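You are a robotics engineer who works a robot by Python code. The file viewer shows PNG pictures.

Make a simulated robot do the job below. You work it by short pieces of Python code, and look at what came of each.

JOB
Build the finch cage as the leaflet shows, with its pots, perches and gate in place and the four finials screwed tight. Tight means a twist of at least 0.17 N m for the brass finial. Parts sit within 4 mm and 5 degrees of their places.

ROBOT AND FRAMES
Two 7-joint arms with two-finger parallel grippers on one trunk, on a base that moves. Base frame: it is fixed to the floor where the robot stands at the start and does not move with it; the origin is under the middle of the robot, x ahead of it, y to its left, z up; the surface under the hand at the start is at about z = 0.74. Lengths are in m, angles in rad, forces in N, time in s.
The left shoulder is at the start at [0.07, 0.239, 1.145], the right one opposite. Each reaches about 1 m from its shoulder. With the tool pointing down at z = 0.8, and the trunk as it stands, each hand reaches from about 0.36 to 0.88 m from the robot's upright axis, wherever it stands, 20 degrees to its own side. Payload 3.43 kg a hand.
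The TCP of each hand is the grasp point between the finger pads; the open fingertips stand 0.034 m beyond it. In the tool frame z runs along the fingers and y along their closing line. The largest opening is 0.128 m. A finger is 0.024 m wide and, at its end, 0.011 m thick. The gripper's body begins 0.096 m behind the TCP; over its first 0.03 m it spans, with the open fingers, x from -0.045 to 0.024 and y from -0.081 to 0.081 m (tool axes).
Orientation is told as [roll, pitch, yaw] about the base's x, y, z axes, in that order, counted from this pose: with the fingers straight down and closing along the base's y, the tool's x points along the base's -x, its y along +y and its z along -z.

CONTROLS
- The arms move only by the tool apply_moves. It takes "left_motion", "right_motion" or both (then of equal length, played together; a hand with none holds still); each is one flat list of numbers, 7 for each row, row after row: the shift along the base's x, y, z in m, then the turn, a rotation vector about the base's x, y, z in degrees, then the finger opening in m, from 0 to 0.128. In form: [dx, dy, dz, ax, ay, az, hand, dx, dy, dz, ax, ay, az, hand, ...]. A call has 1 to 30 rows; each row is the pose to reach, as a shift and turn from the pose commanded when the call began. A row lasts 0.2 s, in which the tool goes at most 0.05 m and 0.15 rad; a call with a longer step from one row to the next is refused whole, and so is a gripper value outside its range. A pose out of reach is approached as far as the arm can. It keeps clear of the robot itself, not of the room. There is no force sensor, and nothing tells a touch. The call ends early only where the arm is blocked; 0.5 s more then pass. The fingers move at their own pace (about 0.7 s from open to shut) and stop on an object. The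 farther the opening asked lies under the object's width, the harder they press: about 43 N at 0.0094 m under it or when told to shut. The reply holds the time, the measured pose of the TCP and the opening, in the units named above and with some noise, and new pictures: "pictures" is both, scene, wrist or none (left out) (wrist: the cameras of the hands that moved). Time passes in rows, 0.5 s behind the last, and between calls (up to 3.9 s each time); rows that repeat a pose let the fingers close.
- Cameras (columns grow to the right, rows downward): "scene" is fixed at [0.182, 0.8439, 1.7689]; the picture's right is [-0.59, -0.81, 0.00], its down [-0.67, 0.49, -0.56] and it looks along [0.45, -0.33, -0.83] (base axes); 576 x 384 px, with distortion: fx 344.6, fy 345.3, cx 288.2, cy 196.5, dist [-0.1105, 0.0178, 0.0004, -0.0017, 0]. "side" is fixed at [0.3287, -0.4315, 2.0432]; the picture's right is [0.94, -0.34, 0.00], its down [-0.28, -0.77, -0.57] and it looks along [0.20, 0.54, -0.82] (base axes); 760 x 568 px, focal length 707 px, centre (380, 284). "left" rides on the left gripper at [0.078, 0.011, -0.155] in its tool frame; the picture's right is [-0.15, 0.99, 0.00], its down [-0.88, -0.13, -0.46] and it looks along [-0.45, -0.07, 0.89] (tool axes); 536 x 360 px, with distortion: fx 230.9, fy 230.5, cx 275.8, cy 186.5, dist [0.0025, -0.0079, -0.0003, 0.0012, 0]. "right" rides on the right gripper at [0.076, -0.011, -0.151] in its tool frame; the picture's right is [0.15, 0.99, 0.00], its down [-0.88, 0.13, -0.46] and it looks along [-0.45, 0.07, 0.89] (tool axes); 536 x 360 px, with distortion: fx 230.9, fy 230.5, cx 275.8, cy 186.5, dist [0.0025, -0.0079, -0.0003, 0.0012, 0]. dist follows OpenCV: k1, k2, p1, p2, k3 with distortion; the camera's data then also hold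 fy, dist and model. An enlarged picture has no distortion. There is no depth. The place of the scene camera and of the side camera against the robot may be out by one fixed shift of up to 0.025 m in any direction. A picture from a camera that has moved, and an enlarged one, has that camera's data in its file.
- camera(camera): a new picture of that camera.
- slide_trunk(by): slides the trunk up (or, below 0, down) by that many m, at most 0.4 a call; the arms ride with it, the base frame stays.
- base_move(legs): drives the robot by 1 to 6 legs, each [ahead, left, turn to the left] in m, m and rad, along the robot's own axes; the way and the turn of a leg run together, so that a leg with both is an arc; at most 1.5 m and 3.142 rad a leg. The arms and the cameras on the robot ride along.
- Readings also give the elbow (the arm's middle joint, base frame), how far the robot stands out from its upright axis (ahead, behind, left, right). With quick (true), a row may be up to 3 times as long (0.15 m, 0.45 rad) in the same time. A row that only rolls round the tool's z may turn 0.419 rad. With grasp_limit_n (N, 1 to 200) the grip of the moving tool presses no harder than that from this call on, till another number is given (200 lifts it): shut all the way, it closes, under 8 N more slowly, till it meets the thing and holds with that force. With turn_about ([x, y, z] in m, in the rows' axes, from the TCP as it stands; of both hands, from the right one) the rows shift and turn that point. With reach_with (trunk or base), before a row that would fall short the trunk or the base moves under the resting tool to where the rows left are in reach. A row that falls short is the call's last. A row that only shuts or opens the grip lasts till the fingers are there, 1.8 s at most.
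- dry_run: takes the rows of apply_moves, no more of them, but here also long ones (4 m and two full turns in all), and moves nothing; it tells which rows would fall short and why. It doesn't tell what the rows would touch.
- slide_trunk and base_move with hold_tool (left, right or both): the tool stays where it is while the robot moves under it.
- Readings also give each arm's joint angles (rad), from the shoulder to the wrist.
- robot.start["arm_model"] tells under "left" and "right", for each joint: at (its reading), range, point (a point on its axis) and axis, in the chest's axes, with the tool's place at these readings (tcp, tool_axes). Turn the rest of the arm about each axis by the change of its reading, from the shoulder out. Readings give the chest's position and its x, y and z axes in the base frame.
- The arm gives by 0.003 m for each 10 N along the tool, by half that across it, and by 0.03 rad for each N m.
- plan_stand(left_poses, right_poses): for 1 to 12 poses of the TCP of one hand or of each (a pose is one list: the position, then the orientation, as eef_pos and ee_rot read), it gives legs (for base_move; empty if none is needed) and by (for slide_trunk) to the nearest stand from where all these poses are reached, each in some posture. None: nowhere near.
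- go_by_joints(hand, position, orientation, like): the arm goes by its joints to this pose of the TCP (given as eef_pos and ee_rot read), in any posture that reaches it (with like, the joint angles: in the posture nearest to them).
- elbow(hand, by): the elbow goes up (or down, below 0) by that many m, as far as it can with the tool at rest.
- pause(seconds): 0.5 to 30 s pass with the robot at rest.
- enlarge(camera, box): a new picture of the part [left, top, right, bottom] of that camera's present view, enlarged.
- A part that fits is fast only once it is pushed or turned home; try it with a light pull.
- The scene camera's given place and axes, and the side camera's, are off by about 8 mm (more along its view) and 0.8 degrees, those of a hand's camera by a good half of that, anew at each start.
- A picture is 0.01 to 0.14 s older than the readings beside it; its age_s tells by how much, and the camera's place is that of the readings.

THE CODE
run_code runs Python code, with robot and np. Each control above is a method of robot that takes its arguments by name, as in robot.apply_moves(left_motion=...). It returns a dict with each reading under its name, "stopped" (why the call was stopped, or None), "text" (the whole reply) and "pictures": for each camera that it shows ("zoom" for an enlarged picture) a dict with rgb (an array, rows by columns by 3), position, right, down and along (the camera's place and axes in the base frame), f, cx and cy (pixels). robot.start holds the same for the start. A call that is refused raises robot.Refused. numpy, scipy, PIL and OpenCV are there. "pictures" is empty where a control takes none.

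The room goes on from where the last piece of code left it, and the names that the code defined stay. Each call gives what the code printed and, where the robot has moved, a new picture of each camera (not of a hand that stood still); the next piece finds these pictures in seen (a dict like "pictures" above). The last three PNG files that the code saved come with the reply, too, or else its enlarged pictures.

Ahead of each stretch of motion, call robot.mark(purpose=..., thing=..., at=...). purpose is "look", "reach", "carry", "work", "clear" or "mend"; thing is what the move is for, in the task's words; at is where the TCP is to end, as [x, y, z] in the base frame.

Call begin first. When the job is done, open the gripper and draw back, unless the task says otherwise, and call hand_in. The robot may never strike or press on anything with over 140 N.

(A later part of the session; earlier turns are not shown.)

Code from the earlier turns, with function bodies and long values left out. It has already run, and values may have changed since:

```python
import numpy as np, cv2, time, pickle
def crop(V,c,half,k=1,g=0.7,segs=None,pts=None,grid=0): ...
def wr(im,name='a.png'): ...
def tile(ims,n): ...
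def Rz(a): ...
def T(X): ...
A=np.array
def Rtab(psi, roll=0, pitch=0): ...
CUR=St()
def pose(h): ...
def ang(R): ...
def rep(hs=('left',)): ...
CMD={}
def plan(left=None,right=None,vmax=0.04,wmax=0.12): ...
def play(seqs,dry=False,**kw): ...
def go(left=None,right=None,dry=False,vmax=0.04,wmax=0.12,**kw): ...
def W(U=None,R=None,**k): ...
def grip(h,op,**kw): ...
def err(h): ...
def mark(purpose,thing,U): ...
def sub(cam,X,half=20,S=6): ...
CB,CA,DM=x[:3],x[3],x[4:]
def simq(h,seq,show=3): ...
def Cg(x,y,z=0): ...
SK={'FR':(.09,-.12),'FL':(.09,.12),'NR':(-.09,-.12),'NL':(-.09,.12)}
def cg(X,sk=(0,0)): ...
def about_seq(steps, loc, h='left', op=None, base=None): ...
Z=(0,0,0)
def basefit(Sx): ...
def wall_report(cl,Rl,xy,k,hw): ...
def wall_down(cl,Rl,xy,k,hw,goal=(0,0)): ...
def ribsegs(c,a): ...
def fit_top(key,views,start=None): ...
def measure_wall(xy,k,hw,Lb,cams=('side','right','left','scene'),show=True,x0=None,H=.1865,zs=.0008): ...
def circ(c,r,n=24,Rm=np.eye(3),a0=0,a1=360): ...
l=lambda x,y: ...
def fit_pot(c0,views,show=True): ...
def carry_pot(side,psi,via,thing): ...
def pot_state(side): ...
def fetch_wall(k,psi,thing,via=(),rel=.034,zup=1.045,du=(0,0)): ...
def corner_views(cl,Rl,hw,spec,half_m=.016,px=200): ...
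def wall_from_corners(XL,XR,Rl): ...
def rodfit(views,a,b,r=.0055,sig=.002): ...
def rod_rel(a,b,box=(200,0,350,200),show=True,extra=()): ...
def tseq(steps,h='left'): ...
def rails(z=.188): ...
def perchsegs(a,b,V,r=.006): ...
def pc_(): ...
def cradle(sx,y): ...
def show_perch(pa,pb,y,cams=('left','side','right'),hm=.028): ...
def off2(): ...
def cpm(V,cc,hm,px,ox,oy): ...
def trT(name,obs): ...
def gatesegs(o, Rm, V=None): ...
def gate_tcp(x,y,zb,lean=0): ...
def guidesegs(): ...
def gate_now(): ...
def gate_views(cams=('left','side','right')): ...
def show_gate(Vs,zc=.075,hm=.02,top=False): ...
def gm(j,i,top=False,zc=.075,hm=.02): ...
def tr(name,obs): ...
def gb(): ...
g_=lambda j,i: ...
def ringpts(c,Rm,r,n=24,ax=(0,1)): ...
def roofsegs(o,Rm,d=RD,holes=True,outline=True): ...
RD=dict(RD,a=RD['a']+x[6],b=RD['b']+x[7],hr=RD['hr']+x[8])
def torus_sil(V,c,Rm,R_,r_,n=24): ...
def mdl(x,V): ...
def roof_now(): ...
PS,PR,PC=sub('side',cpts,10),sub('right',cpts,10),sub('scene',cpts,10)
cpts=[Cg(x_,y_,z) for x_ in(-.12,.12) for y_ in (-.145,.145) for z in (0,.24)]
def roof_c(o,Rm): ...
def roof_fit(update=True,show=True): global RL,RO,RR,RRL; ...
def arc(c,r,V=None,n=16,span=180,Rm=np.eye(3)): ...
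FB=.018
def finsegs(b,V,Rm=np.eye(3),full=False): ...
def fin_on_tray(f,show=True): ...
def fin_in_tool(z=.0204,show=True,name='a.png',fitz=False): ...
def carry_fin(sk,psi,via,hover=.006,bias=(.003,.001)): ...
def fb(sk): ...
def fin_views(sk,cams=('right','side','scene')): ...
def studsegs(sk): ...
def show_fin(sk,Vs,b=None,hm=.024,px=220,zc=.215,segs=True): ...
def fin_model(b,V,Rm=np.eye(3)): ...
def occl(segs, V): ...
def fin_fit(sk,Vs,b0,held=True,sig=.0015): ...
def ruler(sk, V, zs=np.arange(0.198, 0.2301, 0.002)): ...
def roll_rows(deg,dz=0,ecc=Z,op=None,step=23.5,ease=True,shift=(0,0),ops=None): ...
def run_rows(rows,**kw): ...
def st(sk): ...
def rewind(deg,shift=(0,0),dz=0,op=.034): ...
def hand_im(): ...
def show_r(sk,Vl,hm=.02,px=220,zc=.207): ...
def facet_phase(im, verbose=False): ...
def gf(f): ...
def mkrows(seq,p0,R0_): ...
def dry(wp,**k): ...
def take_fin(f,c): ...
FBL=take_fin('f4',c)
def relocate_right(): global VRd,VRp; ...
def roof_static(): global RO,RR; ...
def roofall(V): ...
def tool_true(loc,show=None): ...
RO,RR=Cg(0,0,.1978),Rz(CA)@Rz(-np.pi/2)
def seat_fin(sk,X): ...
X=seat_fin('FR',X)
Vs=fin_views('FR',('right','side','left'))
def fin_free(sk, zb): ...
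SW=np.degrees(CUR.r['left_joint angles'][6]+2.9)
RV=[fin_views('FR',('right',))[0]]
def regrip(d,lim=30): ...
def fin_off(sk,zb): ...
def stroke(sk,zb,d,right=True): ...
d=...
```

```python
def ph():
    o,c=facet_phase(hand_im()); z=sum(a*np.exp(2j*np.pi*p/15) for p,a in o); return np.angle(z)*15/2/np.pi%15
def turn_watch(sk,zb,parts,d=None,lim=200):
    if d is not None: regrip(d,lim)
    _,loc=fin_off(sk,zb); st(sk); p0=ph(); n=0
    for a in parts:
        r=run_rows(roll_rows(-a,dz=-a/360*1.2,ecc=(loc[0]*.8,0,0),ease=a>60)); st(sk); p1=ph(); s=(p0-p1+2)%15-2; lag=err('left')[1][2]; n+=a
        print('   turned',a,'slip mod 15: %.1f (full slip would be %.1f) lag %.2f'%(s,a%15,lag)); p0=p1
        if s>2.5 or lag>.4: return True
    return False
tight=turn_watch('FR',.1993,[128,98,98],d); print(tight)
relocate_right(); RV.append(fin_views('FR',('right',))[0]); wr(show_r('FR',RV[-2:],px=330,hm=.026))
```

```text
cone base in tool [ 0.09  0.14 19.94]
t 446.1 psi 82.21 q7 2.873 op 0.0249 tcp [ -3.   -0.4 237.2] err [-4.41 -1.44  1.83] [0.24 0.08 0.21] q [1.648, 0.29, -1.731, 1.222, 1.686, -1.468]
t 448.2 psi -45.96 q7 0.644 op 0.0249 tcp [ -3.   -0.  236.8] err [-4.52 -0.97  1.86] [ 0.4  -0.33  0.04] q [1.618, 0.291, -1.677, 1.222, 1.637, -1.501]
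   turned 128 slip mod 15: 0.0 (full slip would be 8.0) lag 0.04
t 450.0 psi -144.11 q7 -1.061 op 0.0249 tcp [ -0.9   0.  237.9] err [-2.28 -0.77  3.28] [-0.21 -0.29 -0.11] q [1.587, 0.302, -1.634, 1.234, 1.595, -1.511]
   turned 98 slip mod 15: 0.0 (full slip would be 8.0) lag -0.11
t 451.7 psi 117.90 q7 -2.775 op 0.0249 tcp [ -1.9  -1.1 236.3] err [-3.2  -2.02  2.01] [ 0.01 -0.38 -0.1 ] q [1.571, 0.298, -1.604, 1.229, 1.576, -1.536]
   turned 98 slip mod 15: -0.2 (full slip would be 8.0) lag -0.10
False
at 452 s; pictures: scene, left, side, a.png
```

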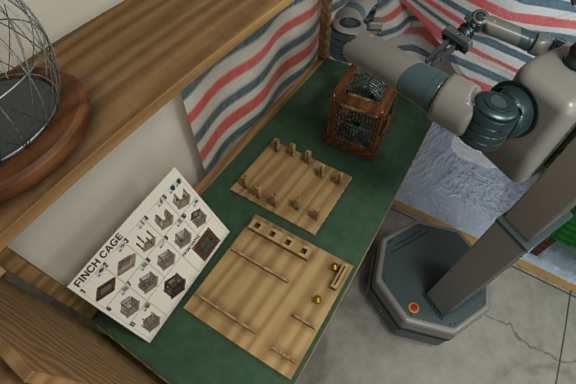

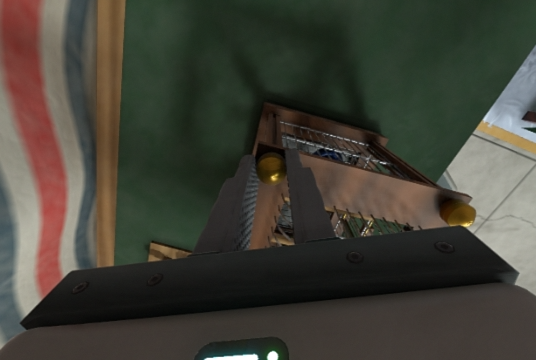

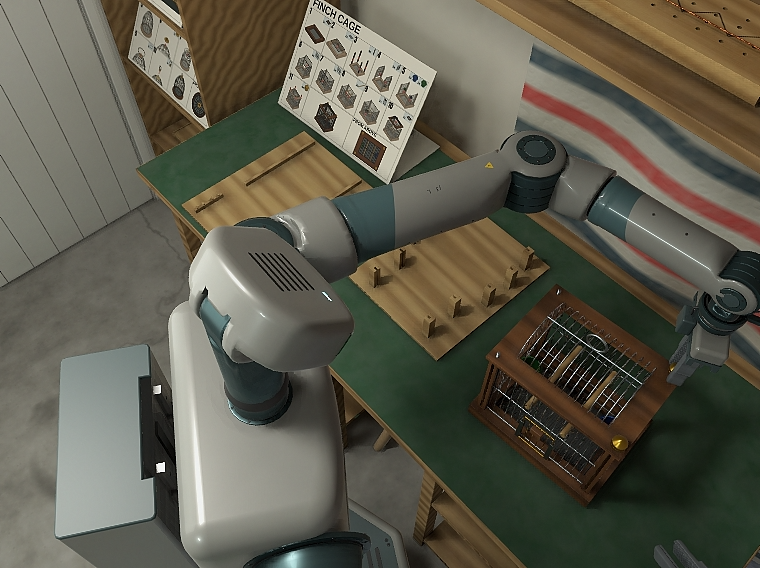

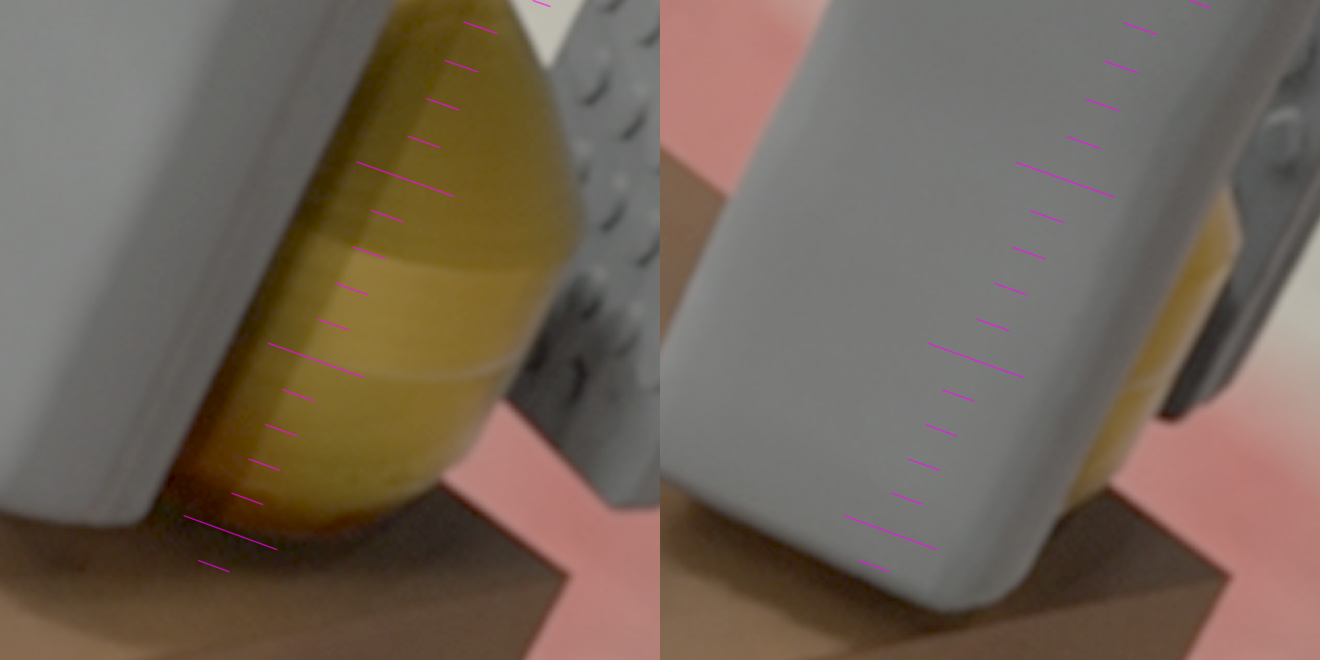

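```python
r=rewind(280,dz=1.2); d,loc=fin_off('FR',.1984); st('FR')
tight=turn_watch('FR',.1984,[98,53,53,38,38],d); print(tight)
Sx=sub('side',cpts,8); Sx.d=PS.d.copy(); x=basefit(Sx)
```

```text
cone base in tool [ 1.05 -0.57 21.24]
t 455.1 psi 38.09 q7 2.112 op 0.0340 tcp [ -2.    1.  237.6] err [-3.45  0.02  2.11] [-0.01 -0.08  0.09] q [1.602, 0.298, -1.66, 1.229, 1.621, -1.503]
cone base in tool [ 1.01 -0.15 21.94]
t 456.0 psi 37.92 q7 2.112 op 0.0245 tcp [ -2.2   0.3 238.3] err [-3.29  0.1   2.81] [ 0.28 -0.07 -0.08] q [1.602, 0.293, -1.66, 1.223, 1.621, -1.508]
t 457.8 psi -59.60 q7 0.405 op 0.0245 tcp [ -2.2  -2.1 238.9] err [-2.87 -1.15  3.74] [ 0.35 -0.26  0.4 ] q [1.588, 0.291, -1.632, 1.22, 1.597, -1.525]
   turned 98 slip mod 15: -1.0 (full slip would be 8.0) lag 0.40
t 458.9 psi -112.14 q7 -0.508 op 0.0245 tcp [ -2.4  -1.8 238.7] err [-2.36 -0.81  3.71] [ 0.09 -0.22  0.86] q [1.583, 0.293, -1.632, 1.223, 1.593, -1.518]
   turned 53 slip mod 15: 2.5 (full slip would be 8.0) lag 0.86
True
  efit n,med|e|,inl: [('side', 453, 0.21, 0.8)]
base moved [ 0.02 -0.03  0.  ] -0.01
at 459 s; pictures: scene, left, side, 3628_zoom.png, 3629_zoom.png, 3630_zoom.png
```

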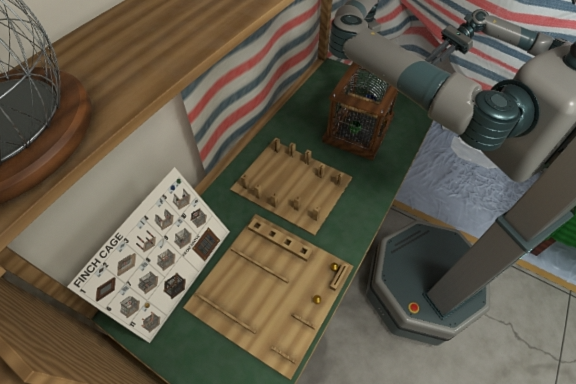

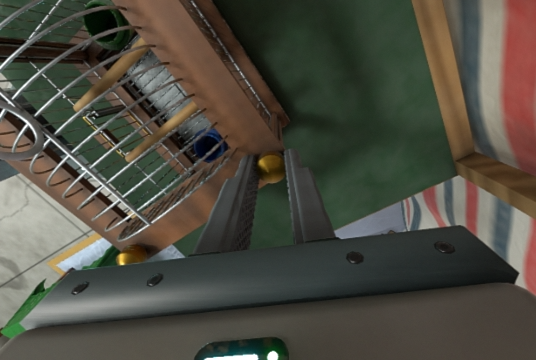

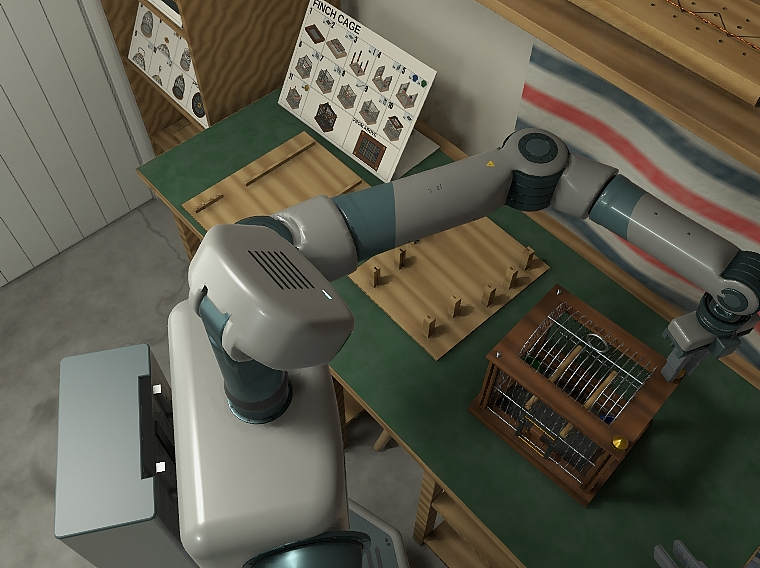

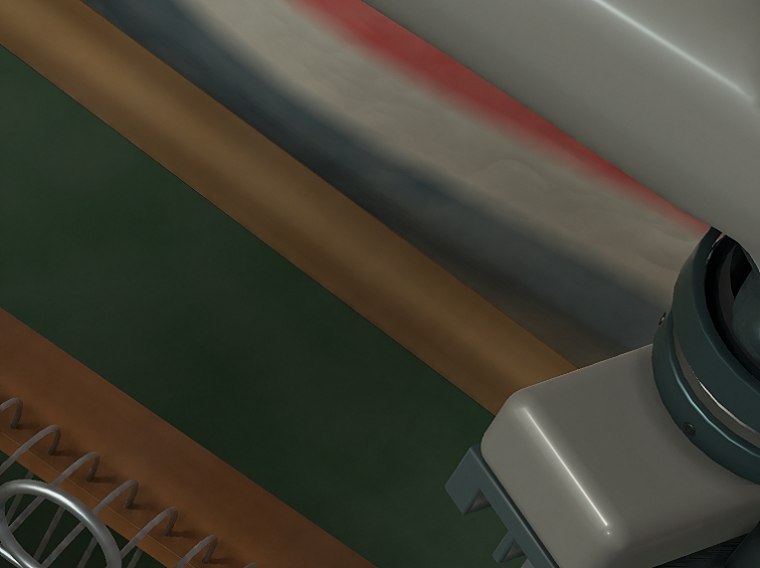

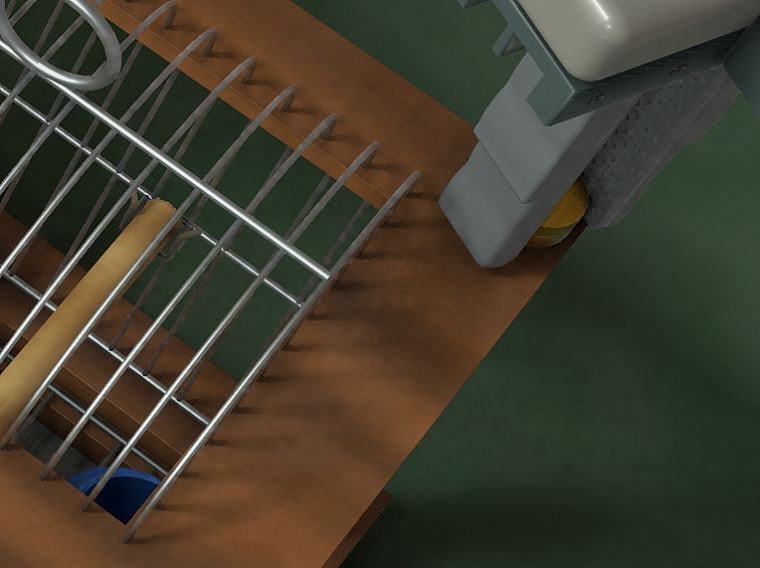

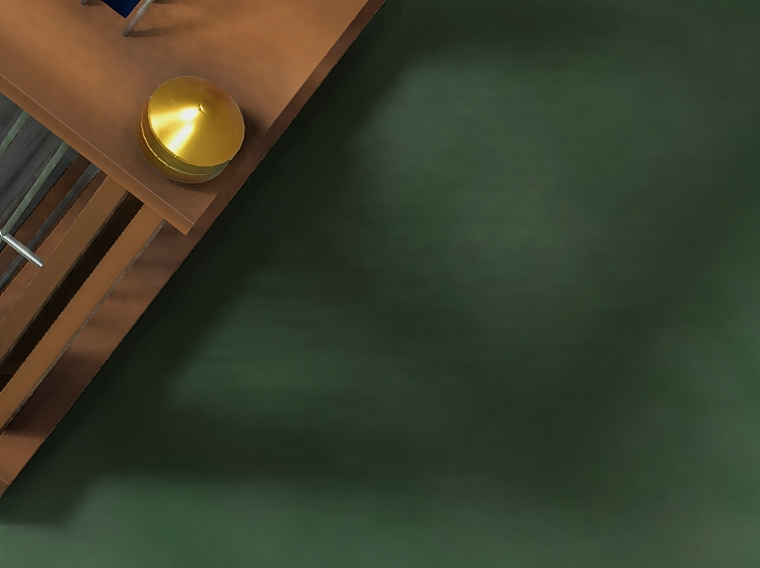

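```python
Up=T(CMD['left'][0]); print(ang(CMD['left'][1]))
GF=gf('f2')
wp=[W(Up+[0,0,.035],v=.025,r=.012),W([.884,-.42,1.075],Rtab(-108),r=.03),W([.872,-.25,1.075],Rtab(-88),r=.06),W([.80,-.08,1.07],Rtab(-65),r=.08),W([.73,.19,.95],Rtab(-22),op=.037,r=.1),W(GF+[.006,0,.085],Rtab(0),r=.04),W(GF+[.003,.001,.03],v=.025)]
if dry(wp,wmax=.14):
    mark('clear','finial',Up+[0,0,.04])
    r=grip('left',.035)
    mark('reach','finial',GF)
    r=go(left=wp,wmax=.14); rep(); print(err('left'))
    c=fin_on_tray('f2')
    relocate_right(); Vs=fin_views('FR',('right','side')); wr(np.hstack([show_r('FR',Vs[:1],px=330,hm=.026),show_fin('FR',Vs[1:],b=Cg(*SK['FR'],.1975),px=330,zc=.207)]),'b.png')
```

```text
[   0.    0. -113.]
27 rows; every row is in reach
left t=466.3 T [0.5906 0.2763 0.816 ] rpy [ 0.17  0.17 -0.13] op 0.0367 q [1.602, 2.257, -2.299, 2.278, 1.052, -1.072, 0.681] elb [0.348 0.437 1.228] chest z 1.2579
(array([-2.79, -1.25,  0.7 ]), array([ 0.17,  0.17, -0.13]))
f2 [0.589  0.2766 0.7653] rel [ -1.61   0.33 -50.7 ]
at 466 s; pictures: scene, left, side, a.png, b.png
```

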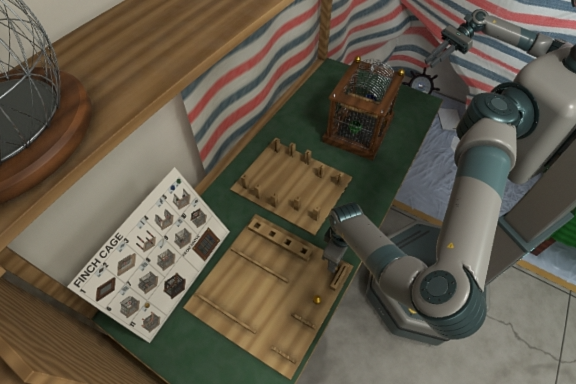

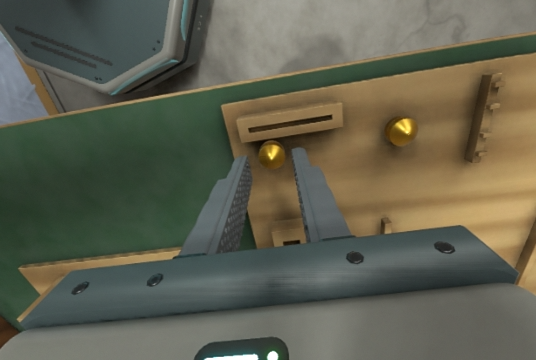

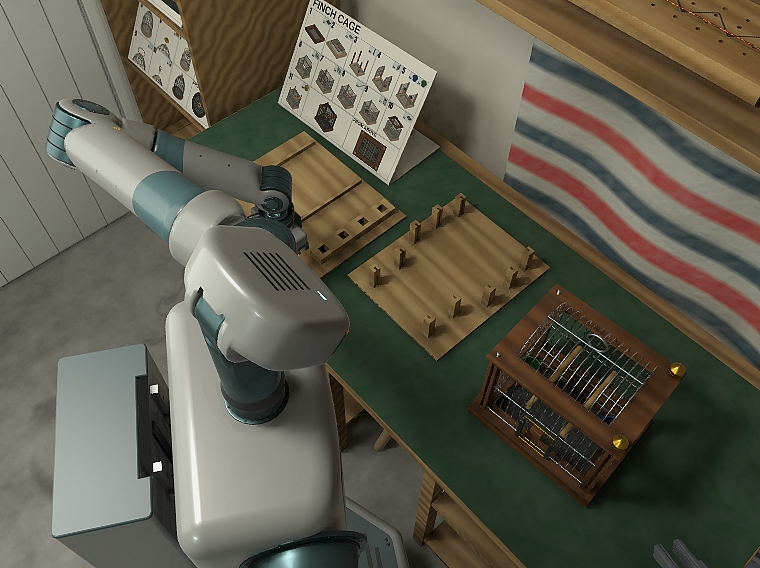

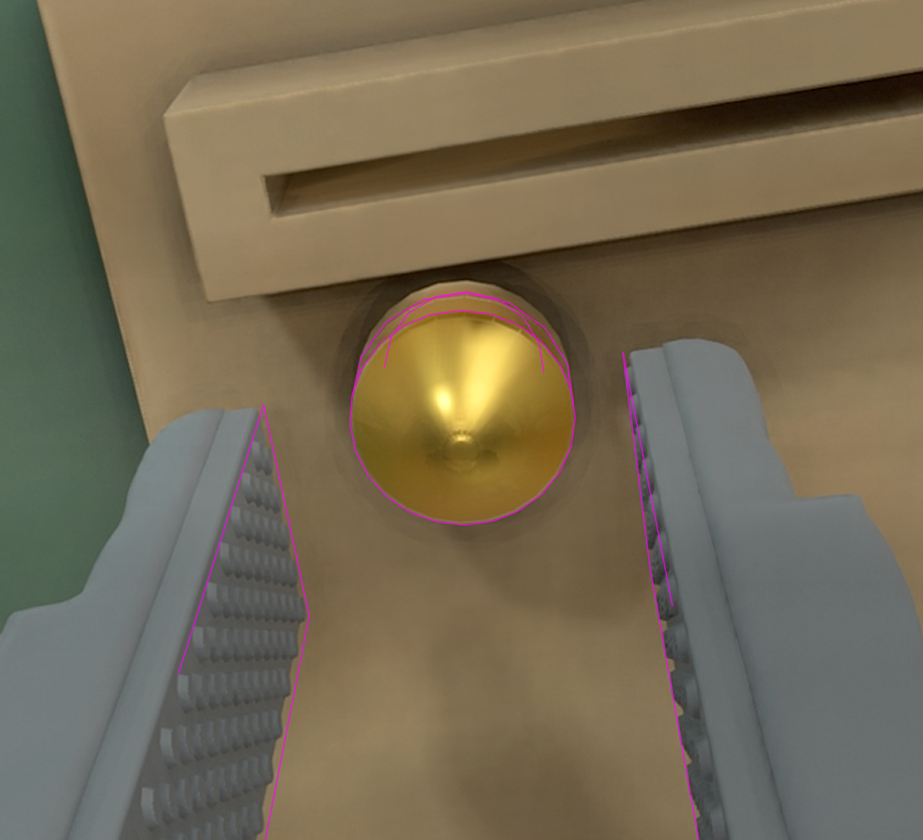

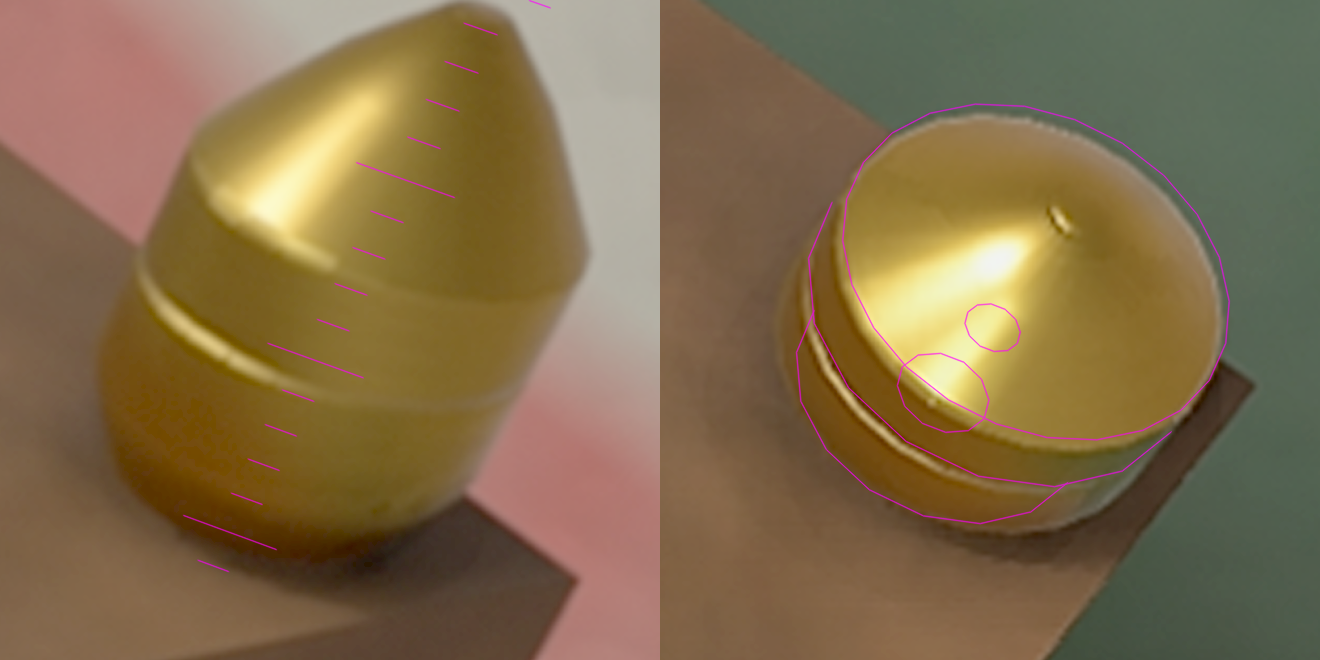

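```python
Vs=roof_static(); ims=[]
for V in Vs:
  for k_ in ('FL','NL'):
    cc=Cg(*SK[k_],.204); k=np.linalg.norm(cc-V.pose()[0])/V.f; half=.012/k
    ims.append(crop(V,V.proj(cc)[0],half,170/half,g=.6,segs=studsegs(k_)+roofsegs(RO,RR,RD)))
wr(tile(ims,4),'b.png')
FBL=take_fin('f2',c); print(FBL)
wp=carry_fin('FL',95,[W([.75,.15,.96],Rtab(30),r=.1),W([.84,-.08,1.06],Rtab(70),r=.06)],hover=.004,bias=(.003,0.001))
dry(wp,wmax=.14); simq('left',plan(left=wp,wmax=.14)['left'],show=3)
```

```text
roof (array([  0.5 ,  -0.12, 197.8 ]), array([0.  , 0.  , 0.03]))
(array([-2.16, -0.84,  1.9 ]), array([ 0.06,  0.17, -0.01]))
f2 [0.5896 0.2766 0.7653] rel [ -0.51  -0.27 -21.2 ]
left t=469.5 T [0.5889 0.2755 0.7875] rpy [ 0.23 -0.06 -0.07] op 0.0249 q [1.662, 2.236, -2.414, 2.232, 0.981, -1.028, 0.709] elb [0.356 0.435 1.213] chest z 1.2589
(array([-2.95, -1.97,  2.9 ]), array([ 0.23, -0.06, -0.07]))
cone base in tool [-0.78 -0.07 22.2 ]
[-0.0008 -0.0001  0.0402]
21 rows; every row is in reach
[ 1.35  2.18 -2.07  2.33  1.15 -1.    0.79] 0.0 [0.38 0.44 1.29] [0.6  0.27 1.1 ]
[ 1.26  1.98 -1.75  2.35  1.33 -1.16  1.23] 0.0 [0.47 0.43 1.3 ] [0.68 0.2  1.16]
[ 1.24  1.74 -1.47  2.29  1.46 -1.37  1.68] 0.0 [0.57 0.4  1.28] [0.75 0.12 1.2 ]
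[ 1.3   1.46 -1.31  2.21  1.54 -1.58  2.18] 0.0 [0.67 0.34 1.25] [0.8  0.02 1.25]
[ 1.47  1.17 -1.35  2.06  1.6  -1.7   2.63] 0.0 [0.75 0.24 1.25] [ 0.84 -0.08  1.29]
[ 1.62  0.9  -1.52  1.85  1.63 -1.64  3.  ] 0.0206 [0.8  0.14 1.28] [ 0.87 -0.19  1.3 ]
[ 1.64  0.86 -1.68  1.82  1.61 -1.51  3.  ] 0.0397 [0.8  0.12 1.28] [ 0.87 -0.21  1.26]
at 470 s; pictures: scene, left, side, b.png, a.png
```

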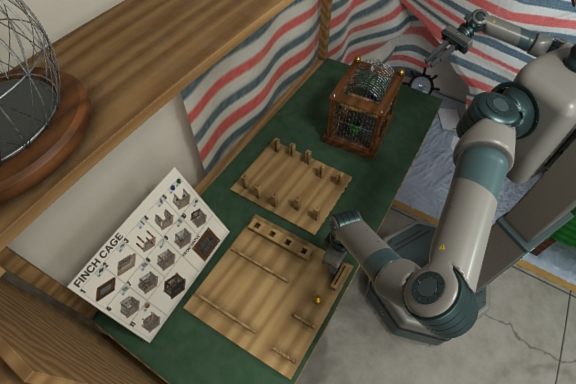

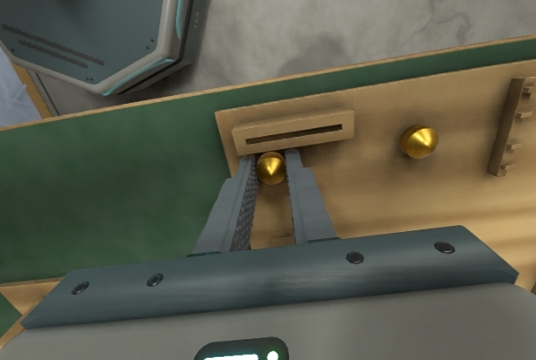

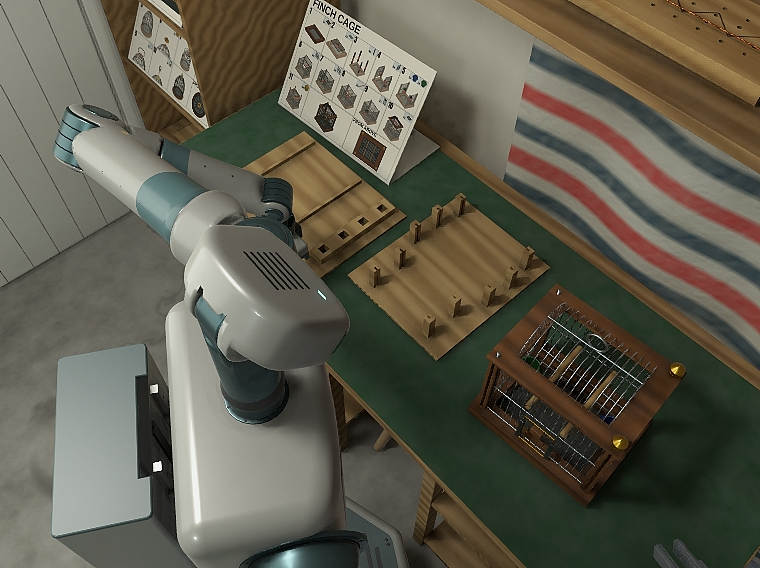

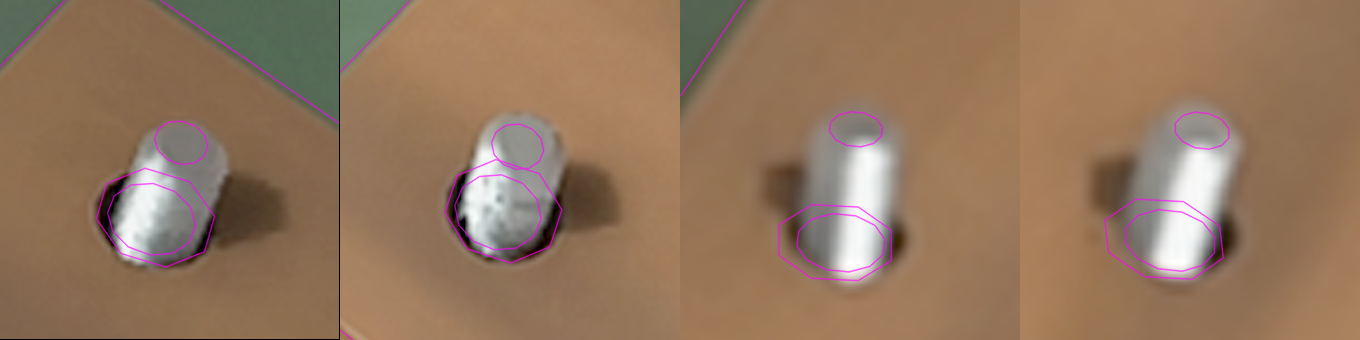

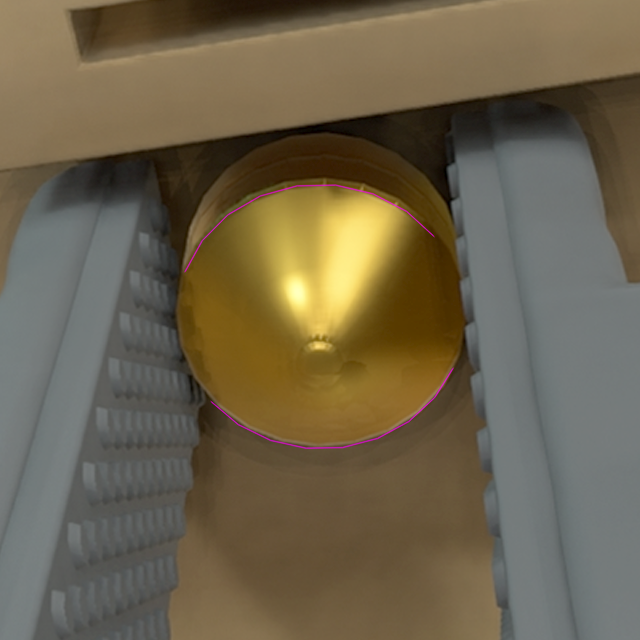

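```python
FBL=A([-.0003,0,.039])
wp=carry_fin('FL',76,[W([.75,.15,.96],Rtab(25),r=.1),W([.84,-.08,1.06],Rtab(58),r=.06)],hover=.003,bias=(.003,0.0015))
if dry(wp,wmax=.14):
    mark('carry','finial',T(Cg(*SK['FL'],.2015+.039)))
    r=go(left=wp,wmax=.14); st('FL'); print(fb('FL'))
    X=tool_true(FBL,'b.png'); print((cg(X,SK['FL'])*1000).round(2))
    Vs=fin_views('FL',('scene','side','left')); wr(np.vstack([show_fin('FL',Vs,b=X,zc=.212),show_fin('FL',Vs,zc=.212,segs=False)]))
```

```text
21 rows; every row is in reach
t 475.0 psi 75.90 q7 2.817 op 0.0249 tcp [  0.8   2.4 251.5] err [-2.35  1.24  1.84] [-0.32  0.14 -0.1 ] q [1.756, 0.866, -1.819, 1.862, 1.656, -1.429]
[  0.75   2.47 212.54]
  efit n,med|e|,inl: [('left', 100, 0.2, 0.92)]
[  1.85   4.48 212.02]
at 475 s; pictures: scene, left, side, b.png, a.png
```

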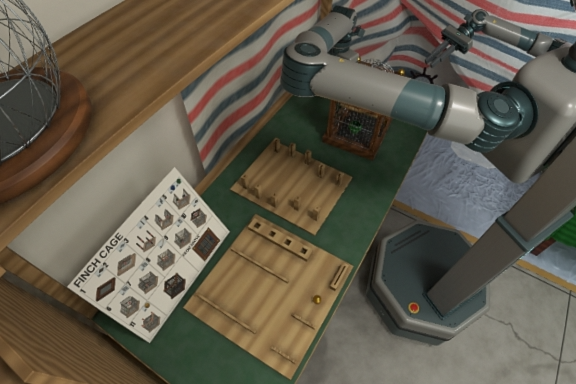

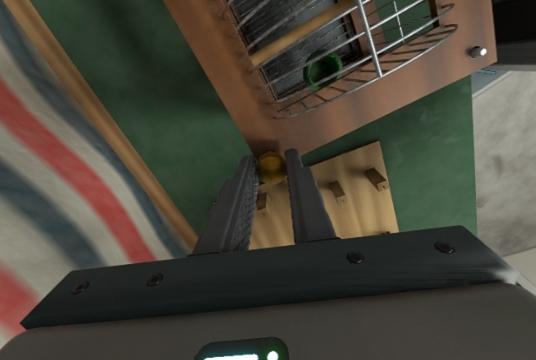

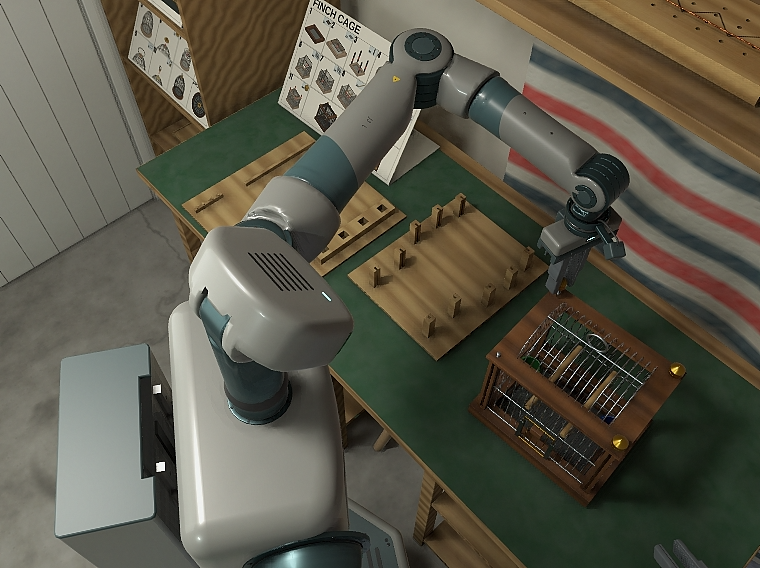

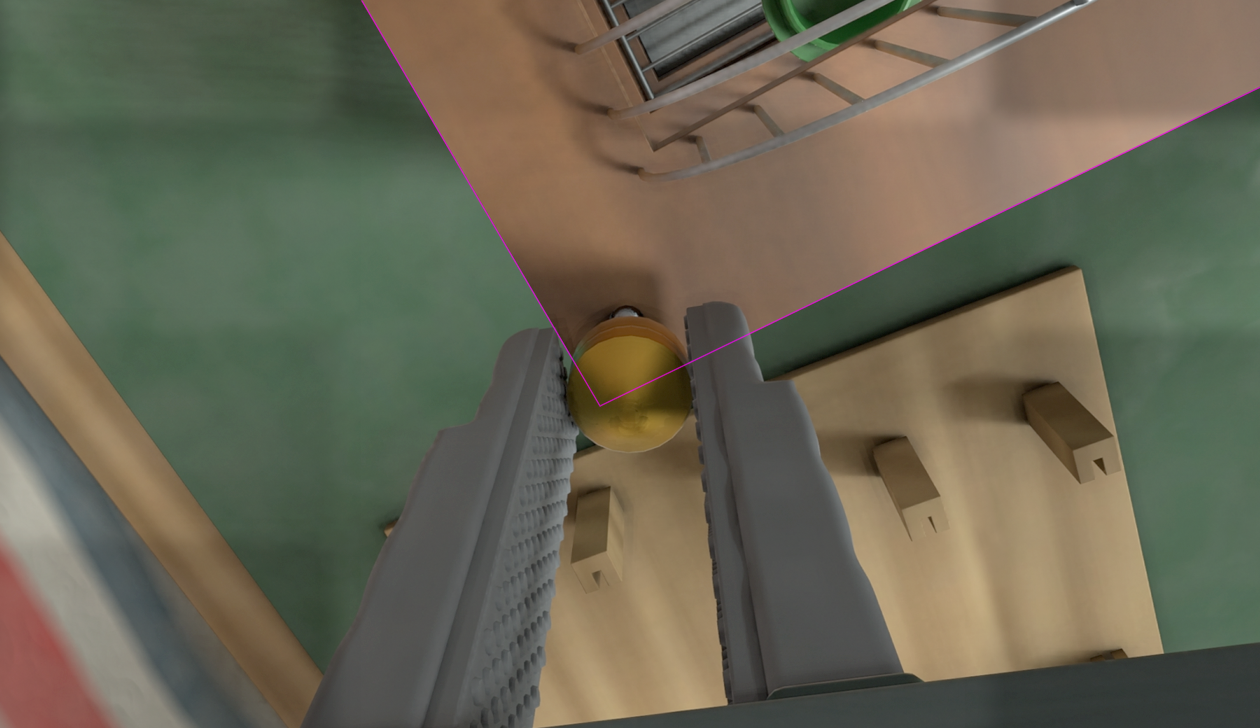

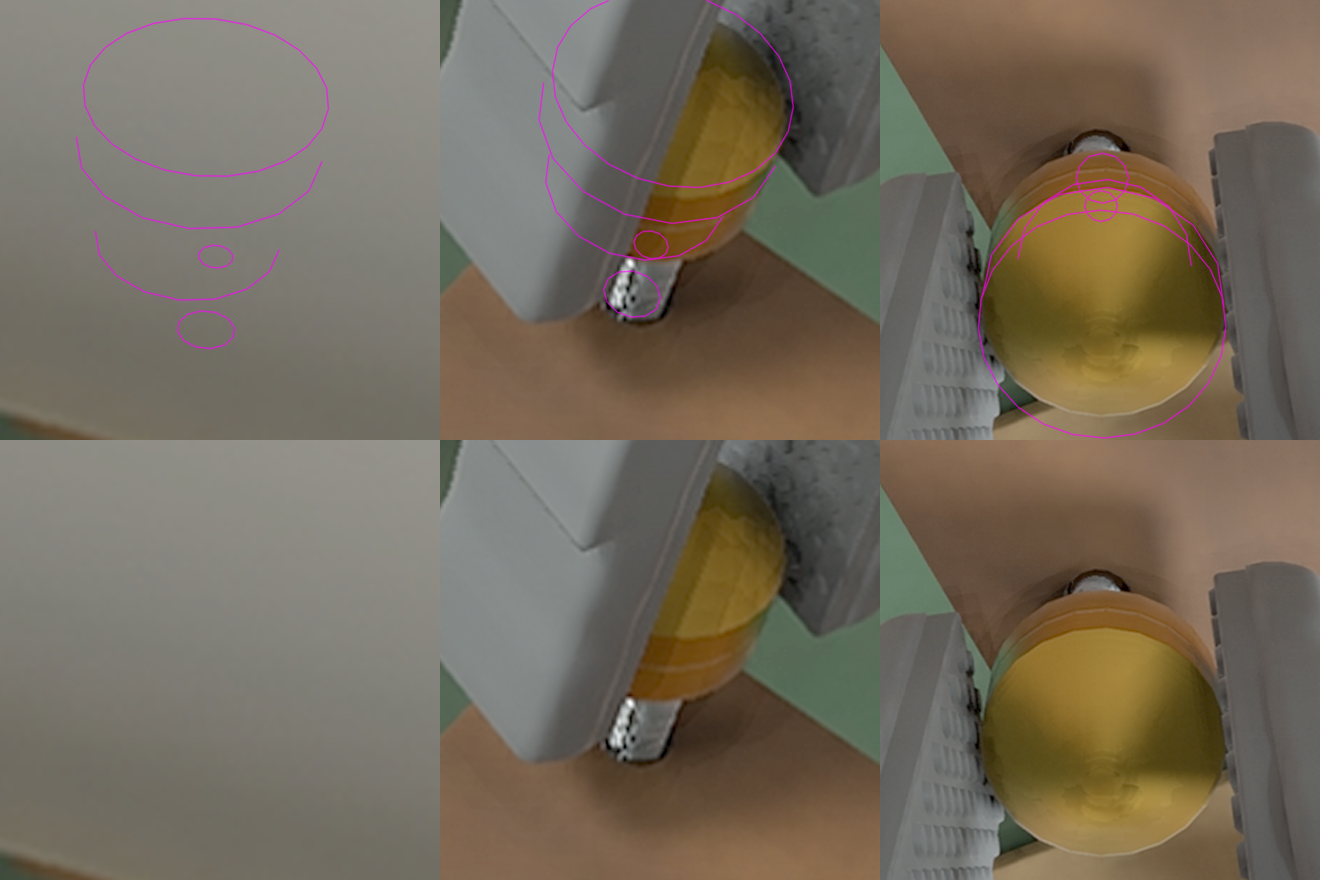

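```python
RO=RO+Rz(CA)@A([-.0007,0,0]); X=X+Rz(CA)@A([-.0007,-.0008,0])
X=seat_fin('FL',X)
Vs=fin_views('FL',('side','left')); wr(np.vstack([show_fin('FL',Vs,b=X,zc=.21),show_fin('FL',Vs,zc=.21,segs=False)]))
```

```text
efit n,med|e|,inl: [('left', 97, 0.22, 0.93)]
[  0.24   0.04 208.82] [-2.07  1.77  2.26]
  efit n,med|e|,inl: [('left', 94, 0.16, 0.96)]
[ -0.45  -1.61 202.65] [-2.24  0.84  3.88] 2.26
at 477 s; pictures: scene, left, side, a.png
```

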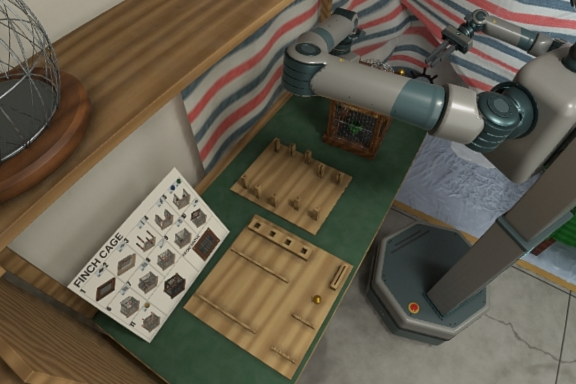

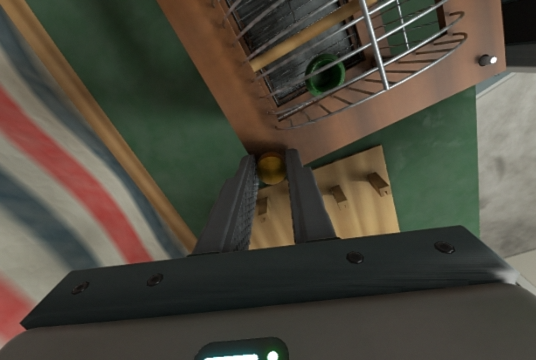

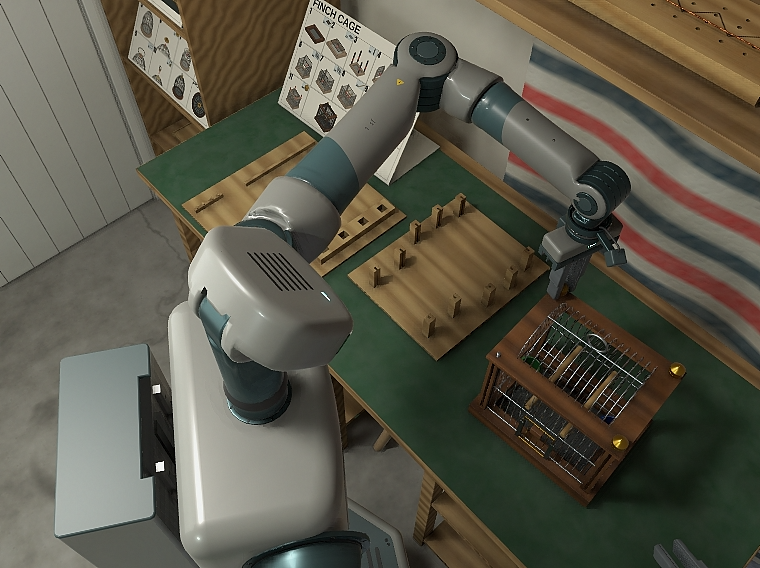

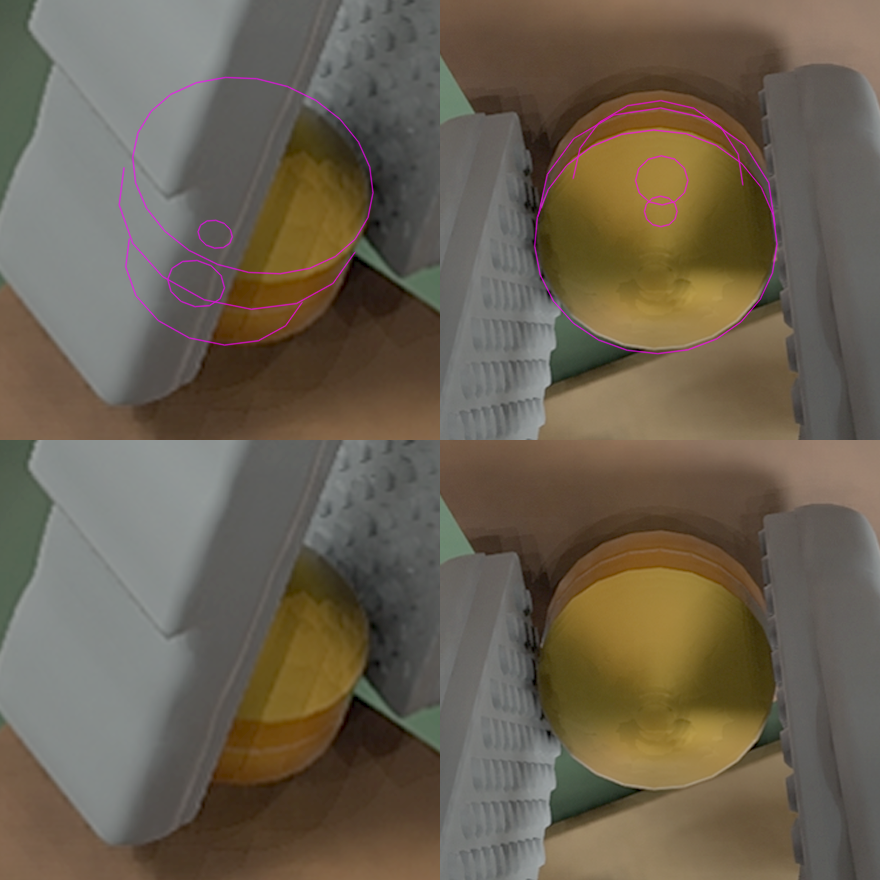

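```python
mark('work','finial',T(Cg(*SK['FL'],.198+.039)))
SW=np.degrees(CUR.r['left_joint angles'][6]+2.9); print(SW)
def side_im(sk):
    V=fin_views(sk,('side',))[0]; return show_fin(sk,[V],b=Cg(*SK[sk],.1975),hm=.022,zc=.208)
SI=[side_im('FL')]
r=run_rows(roll_rows(-SW,dz=-1.0,shift=(0,.6))); st('FL')
r=rewind(SW,dz=1.2); st('FL'); d,loc=fin_off('FL',.2012); SI.append(side_im('FL'))
d=stroke('FL',.2012,d,right=False); SI.append(side_im('FL')); st('FL')
wr(tile(SI,3))
```

```text
328.36211238947476
t 480.5 psi 107.88 q7 -2.892 op 0.0249 tcp [ -1.6  -3.1 239.2] err [-3.24 -1.27  2.78] [ 0.25 -0.04  0.24] q [1.672, 0.853, -1.733, 1.852, 1.607, -1.471]
t 484.5 psi 76.02 q7 2.838 op 0.0341 tcp [ -2.8  -2.3 240.4] err [-4.55 -0.52  2.78] [0.08 0.1  0.02] q [1.728, 0.846, -1.815, 1.855, 1.634, -1.424]
cone base in tool [-1.61 -0.34 21.24]
cone base in tool [-0.84  0.03 20.14]
t 485.6 psi 76.08 q7 2.834 op 0.0246 tcp [ -0.7  -1.8 239.3] err [-2.95 -0.9   1.68] [0.26 0.11 0.08] q [1.728, 0.848, -1.813, 1.854, 1.635, -1.424]
t 489.2 psi 107.59 q7 -2.894 op 0.0246 tcp [ -1.3  -2.7 237.1] err [-3.83 -1.9   0.98] [ 0.14 -0.07 -0.05] q [1.672, 0.857, -1.74, 1.855, 1.604, -1.463]
facets [(np.float64(14.9), np.float64(0.43)), (np.float64(14.6), np.float64(0.5))] [(np.float64(0.2), np.float64(0.41)), (np.float64(14.6), np.float64(0.48))]
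cone base in tool [ 0.04  1.37 21.14]
t 493.2 psi 76.13 q7 2.831 op 0.0346 tcp [  0.4  -1.1 239.3] err [-2.25 -0.16  2.48] [0.08 0.1  0.13] q [1.721, 0.85, -1.812, 1.85, 1.63, -1.421]
at 493 s; pictures: scene, left, side, a.png
```

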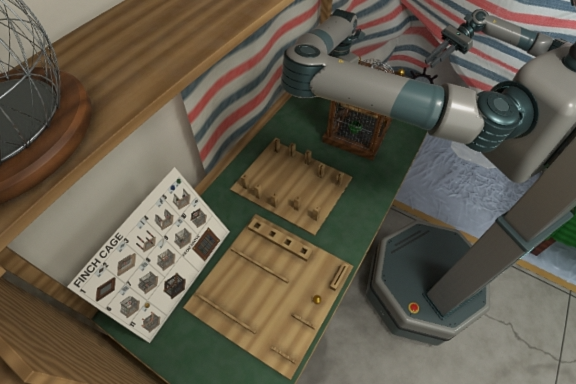

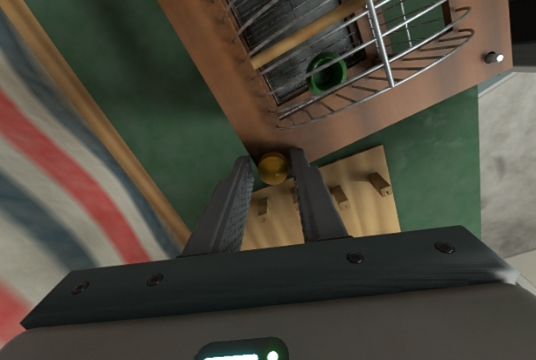

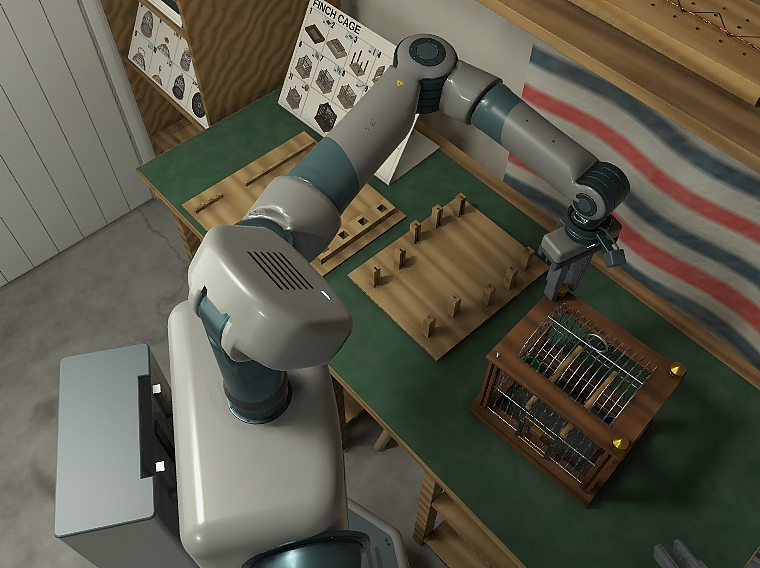

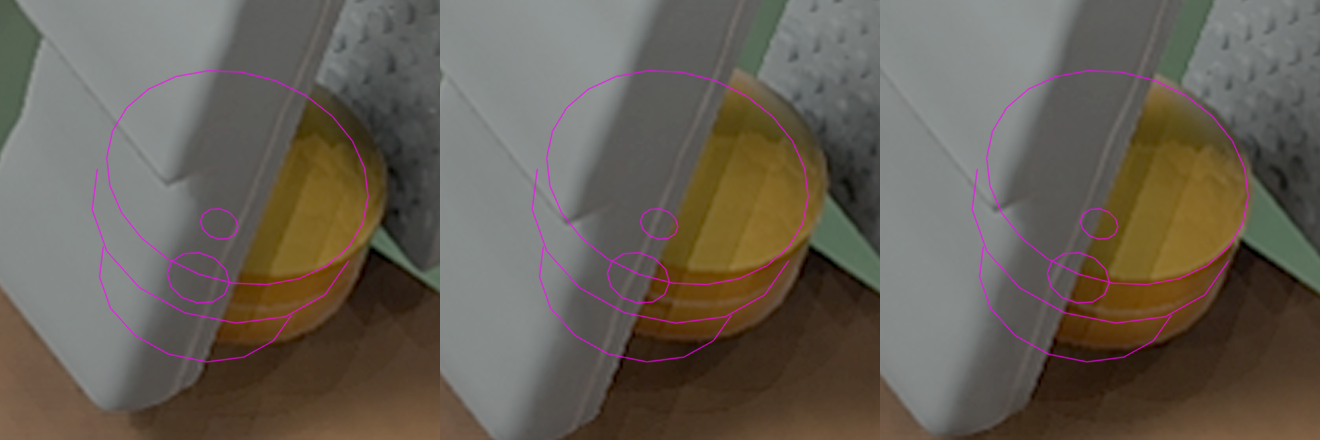

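```python
d=stroke('FL',.2002,d,right=False); SI.append(side_im('FL')); st('FL')
tight=turn_watch('FL',.1993,[203,128-3 if SW<331 else 128],d); print(tight); SI.append(side_im('FL'))
wr(tile(SI[-3:],3))
```

```text
cone base in tool [ 0.51  0.2  18.44]
t 494.7 psi 76.13 q7 2.836 op 0.0246 tcp [ -1.   -1.5 236.6] err [-2.71 -0.88 -0.22] [0.22 0.18 0.13] q [1.721, 0.85, -1.812, 1.852, 1.63, -1.424]
t 498.3 psi 107.70 q7 -2.894 op 0.0245 tcp [ -3.2  -2.7 238. ] err [-4.54 -2.19  2.68] [0.05 0.02 0.07] q [1.67, 0.857, -1.742, 1.855, 1.604, -1.459]
facets [(np.float64(13.4), np.float64(0.39)), (np.float64(13.1), np.float64(0.49))] [(np.float64(12.0), np.float64(0.44)), (np.float64(11.3), np.float64(0.41))]
cone base in tool [ 0.41 -0.87 21.24]
t 502.3 psi 75.96 q7 2.840 op 0.0343 tcp [ -3.5  -0.6 238.4] err [-5.1  -0.12  2.38] [ 0.19  0.07 -0.04] q [1.726, 0.852, -1.817, 1.861, 1.63, -1.421]
cone base in tool [ 1.22  0.23 19.84]
t 503.7 psi 76.08 q7 2.836 op 0.0252 tcp [ -2.3  -1.2 237.1] err [-4.33 -0.23  1.08] [0.42 0.25 0.08] q [1.726, 0.848, -1.815, 1.854, 1.635, -1.422]
t 506.3 psi -127.09 q7 -0.705 op 0.0252 tcp [ -1.9  -3.2 236.5] err [-2.91 -0.48  1.16] [ 0.26 -0.13 -0.09] q [1.684, 0.85, -1.761, 1.854, 1.609, -1.454]
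   turned 203 slip mod 15: 0.2 (full slip would be 8.0) lag -0.09
t 508.2 psi 107.99 q7 -2.887 op 0.0252 tcp [ -2.7  -2.1 236.4] err [-4.17 -1.14  1.47] [ 0.11  0.04 -0.01] q [1.658, 0.859, -1.735, 1.857, 1.593, -1.461]
   turned 125 slip mod 15: 0.0 (full slip would be 5.0) lag -0.01
False
at 508 s; pictures: scene, left, side, a.png
```

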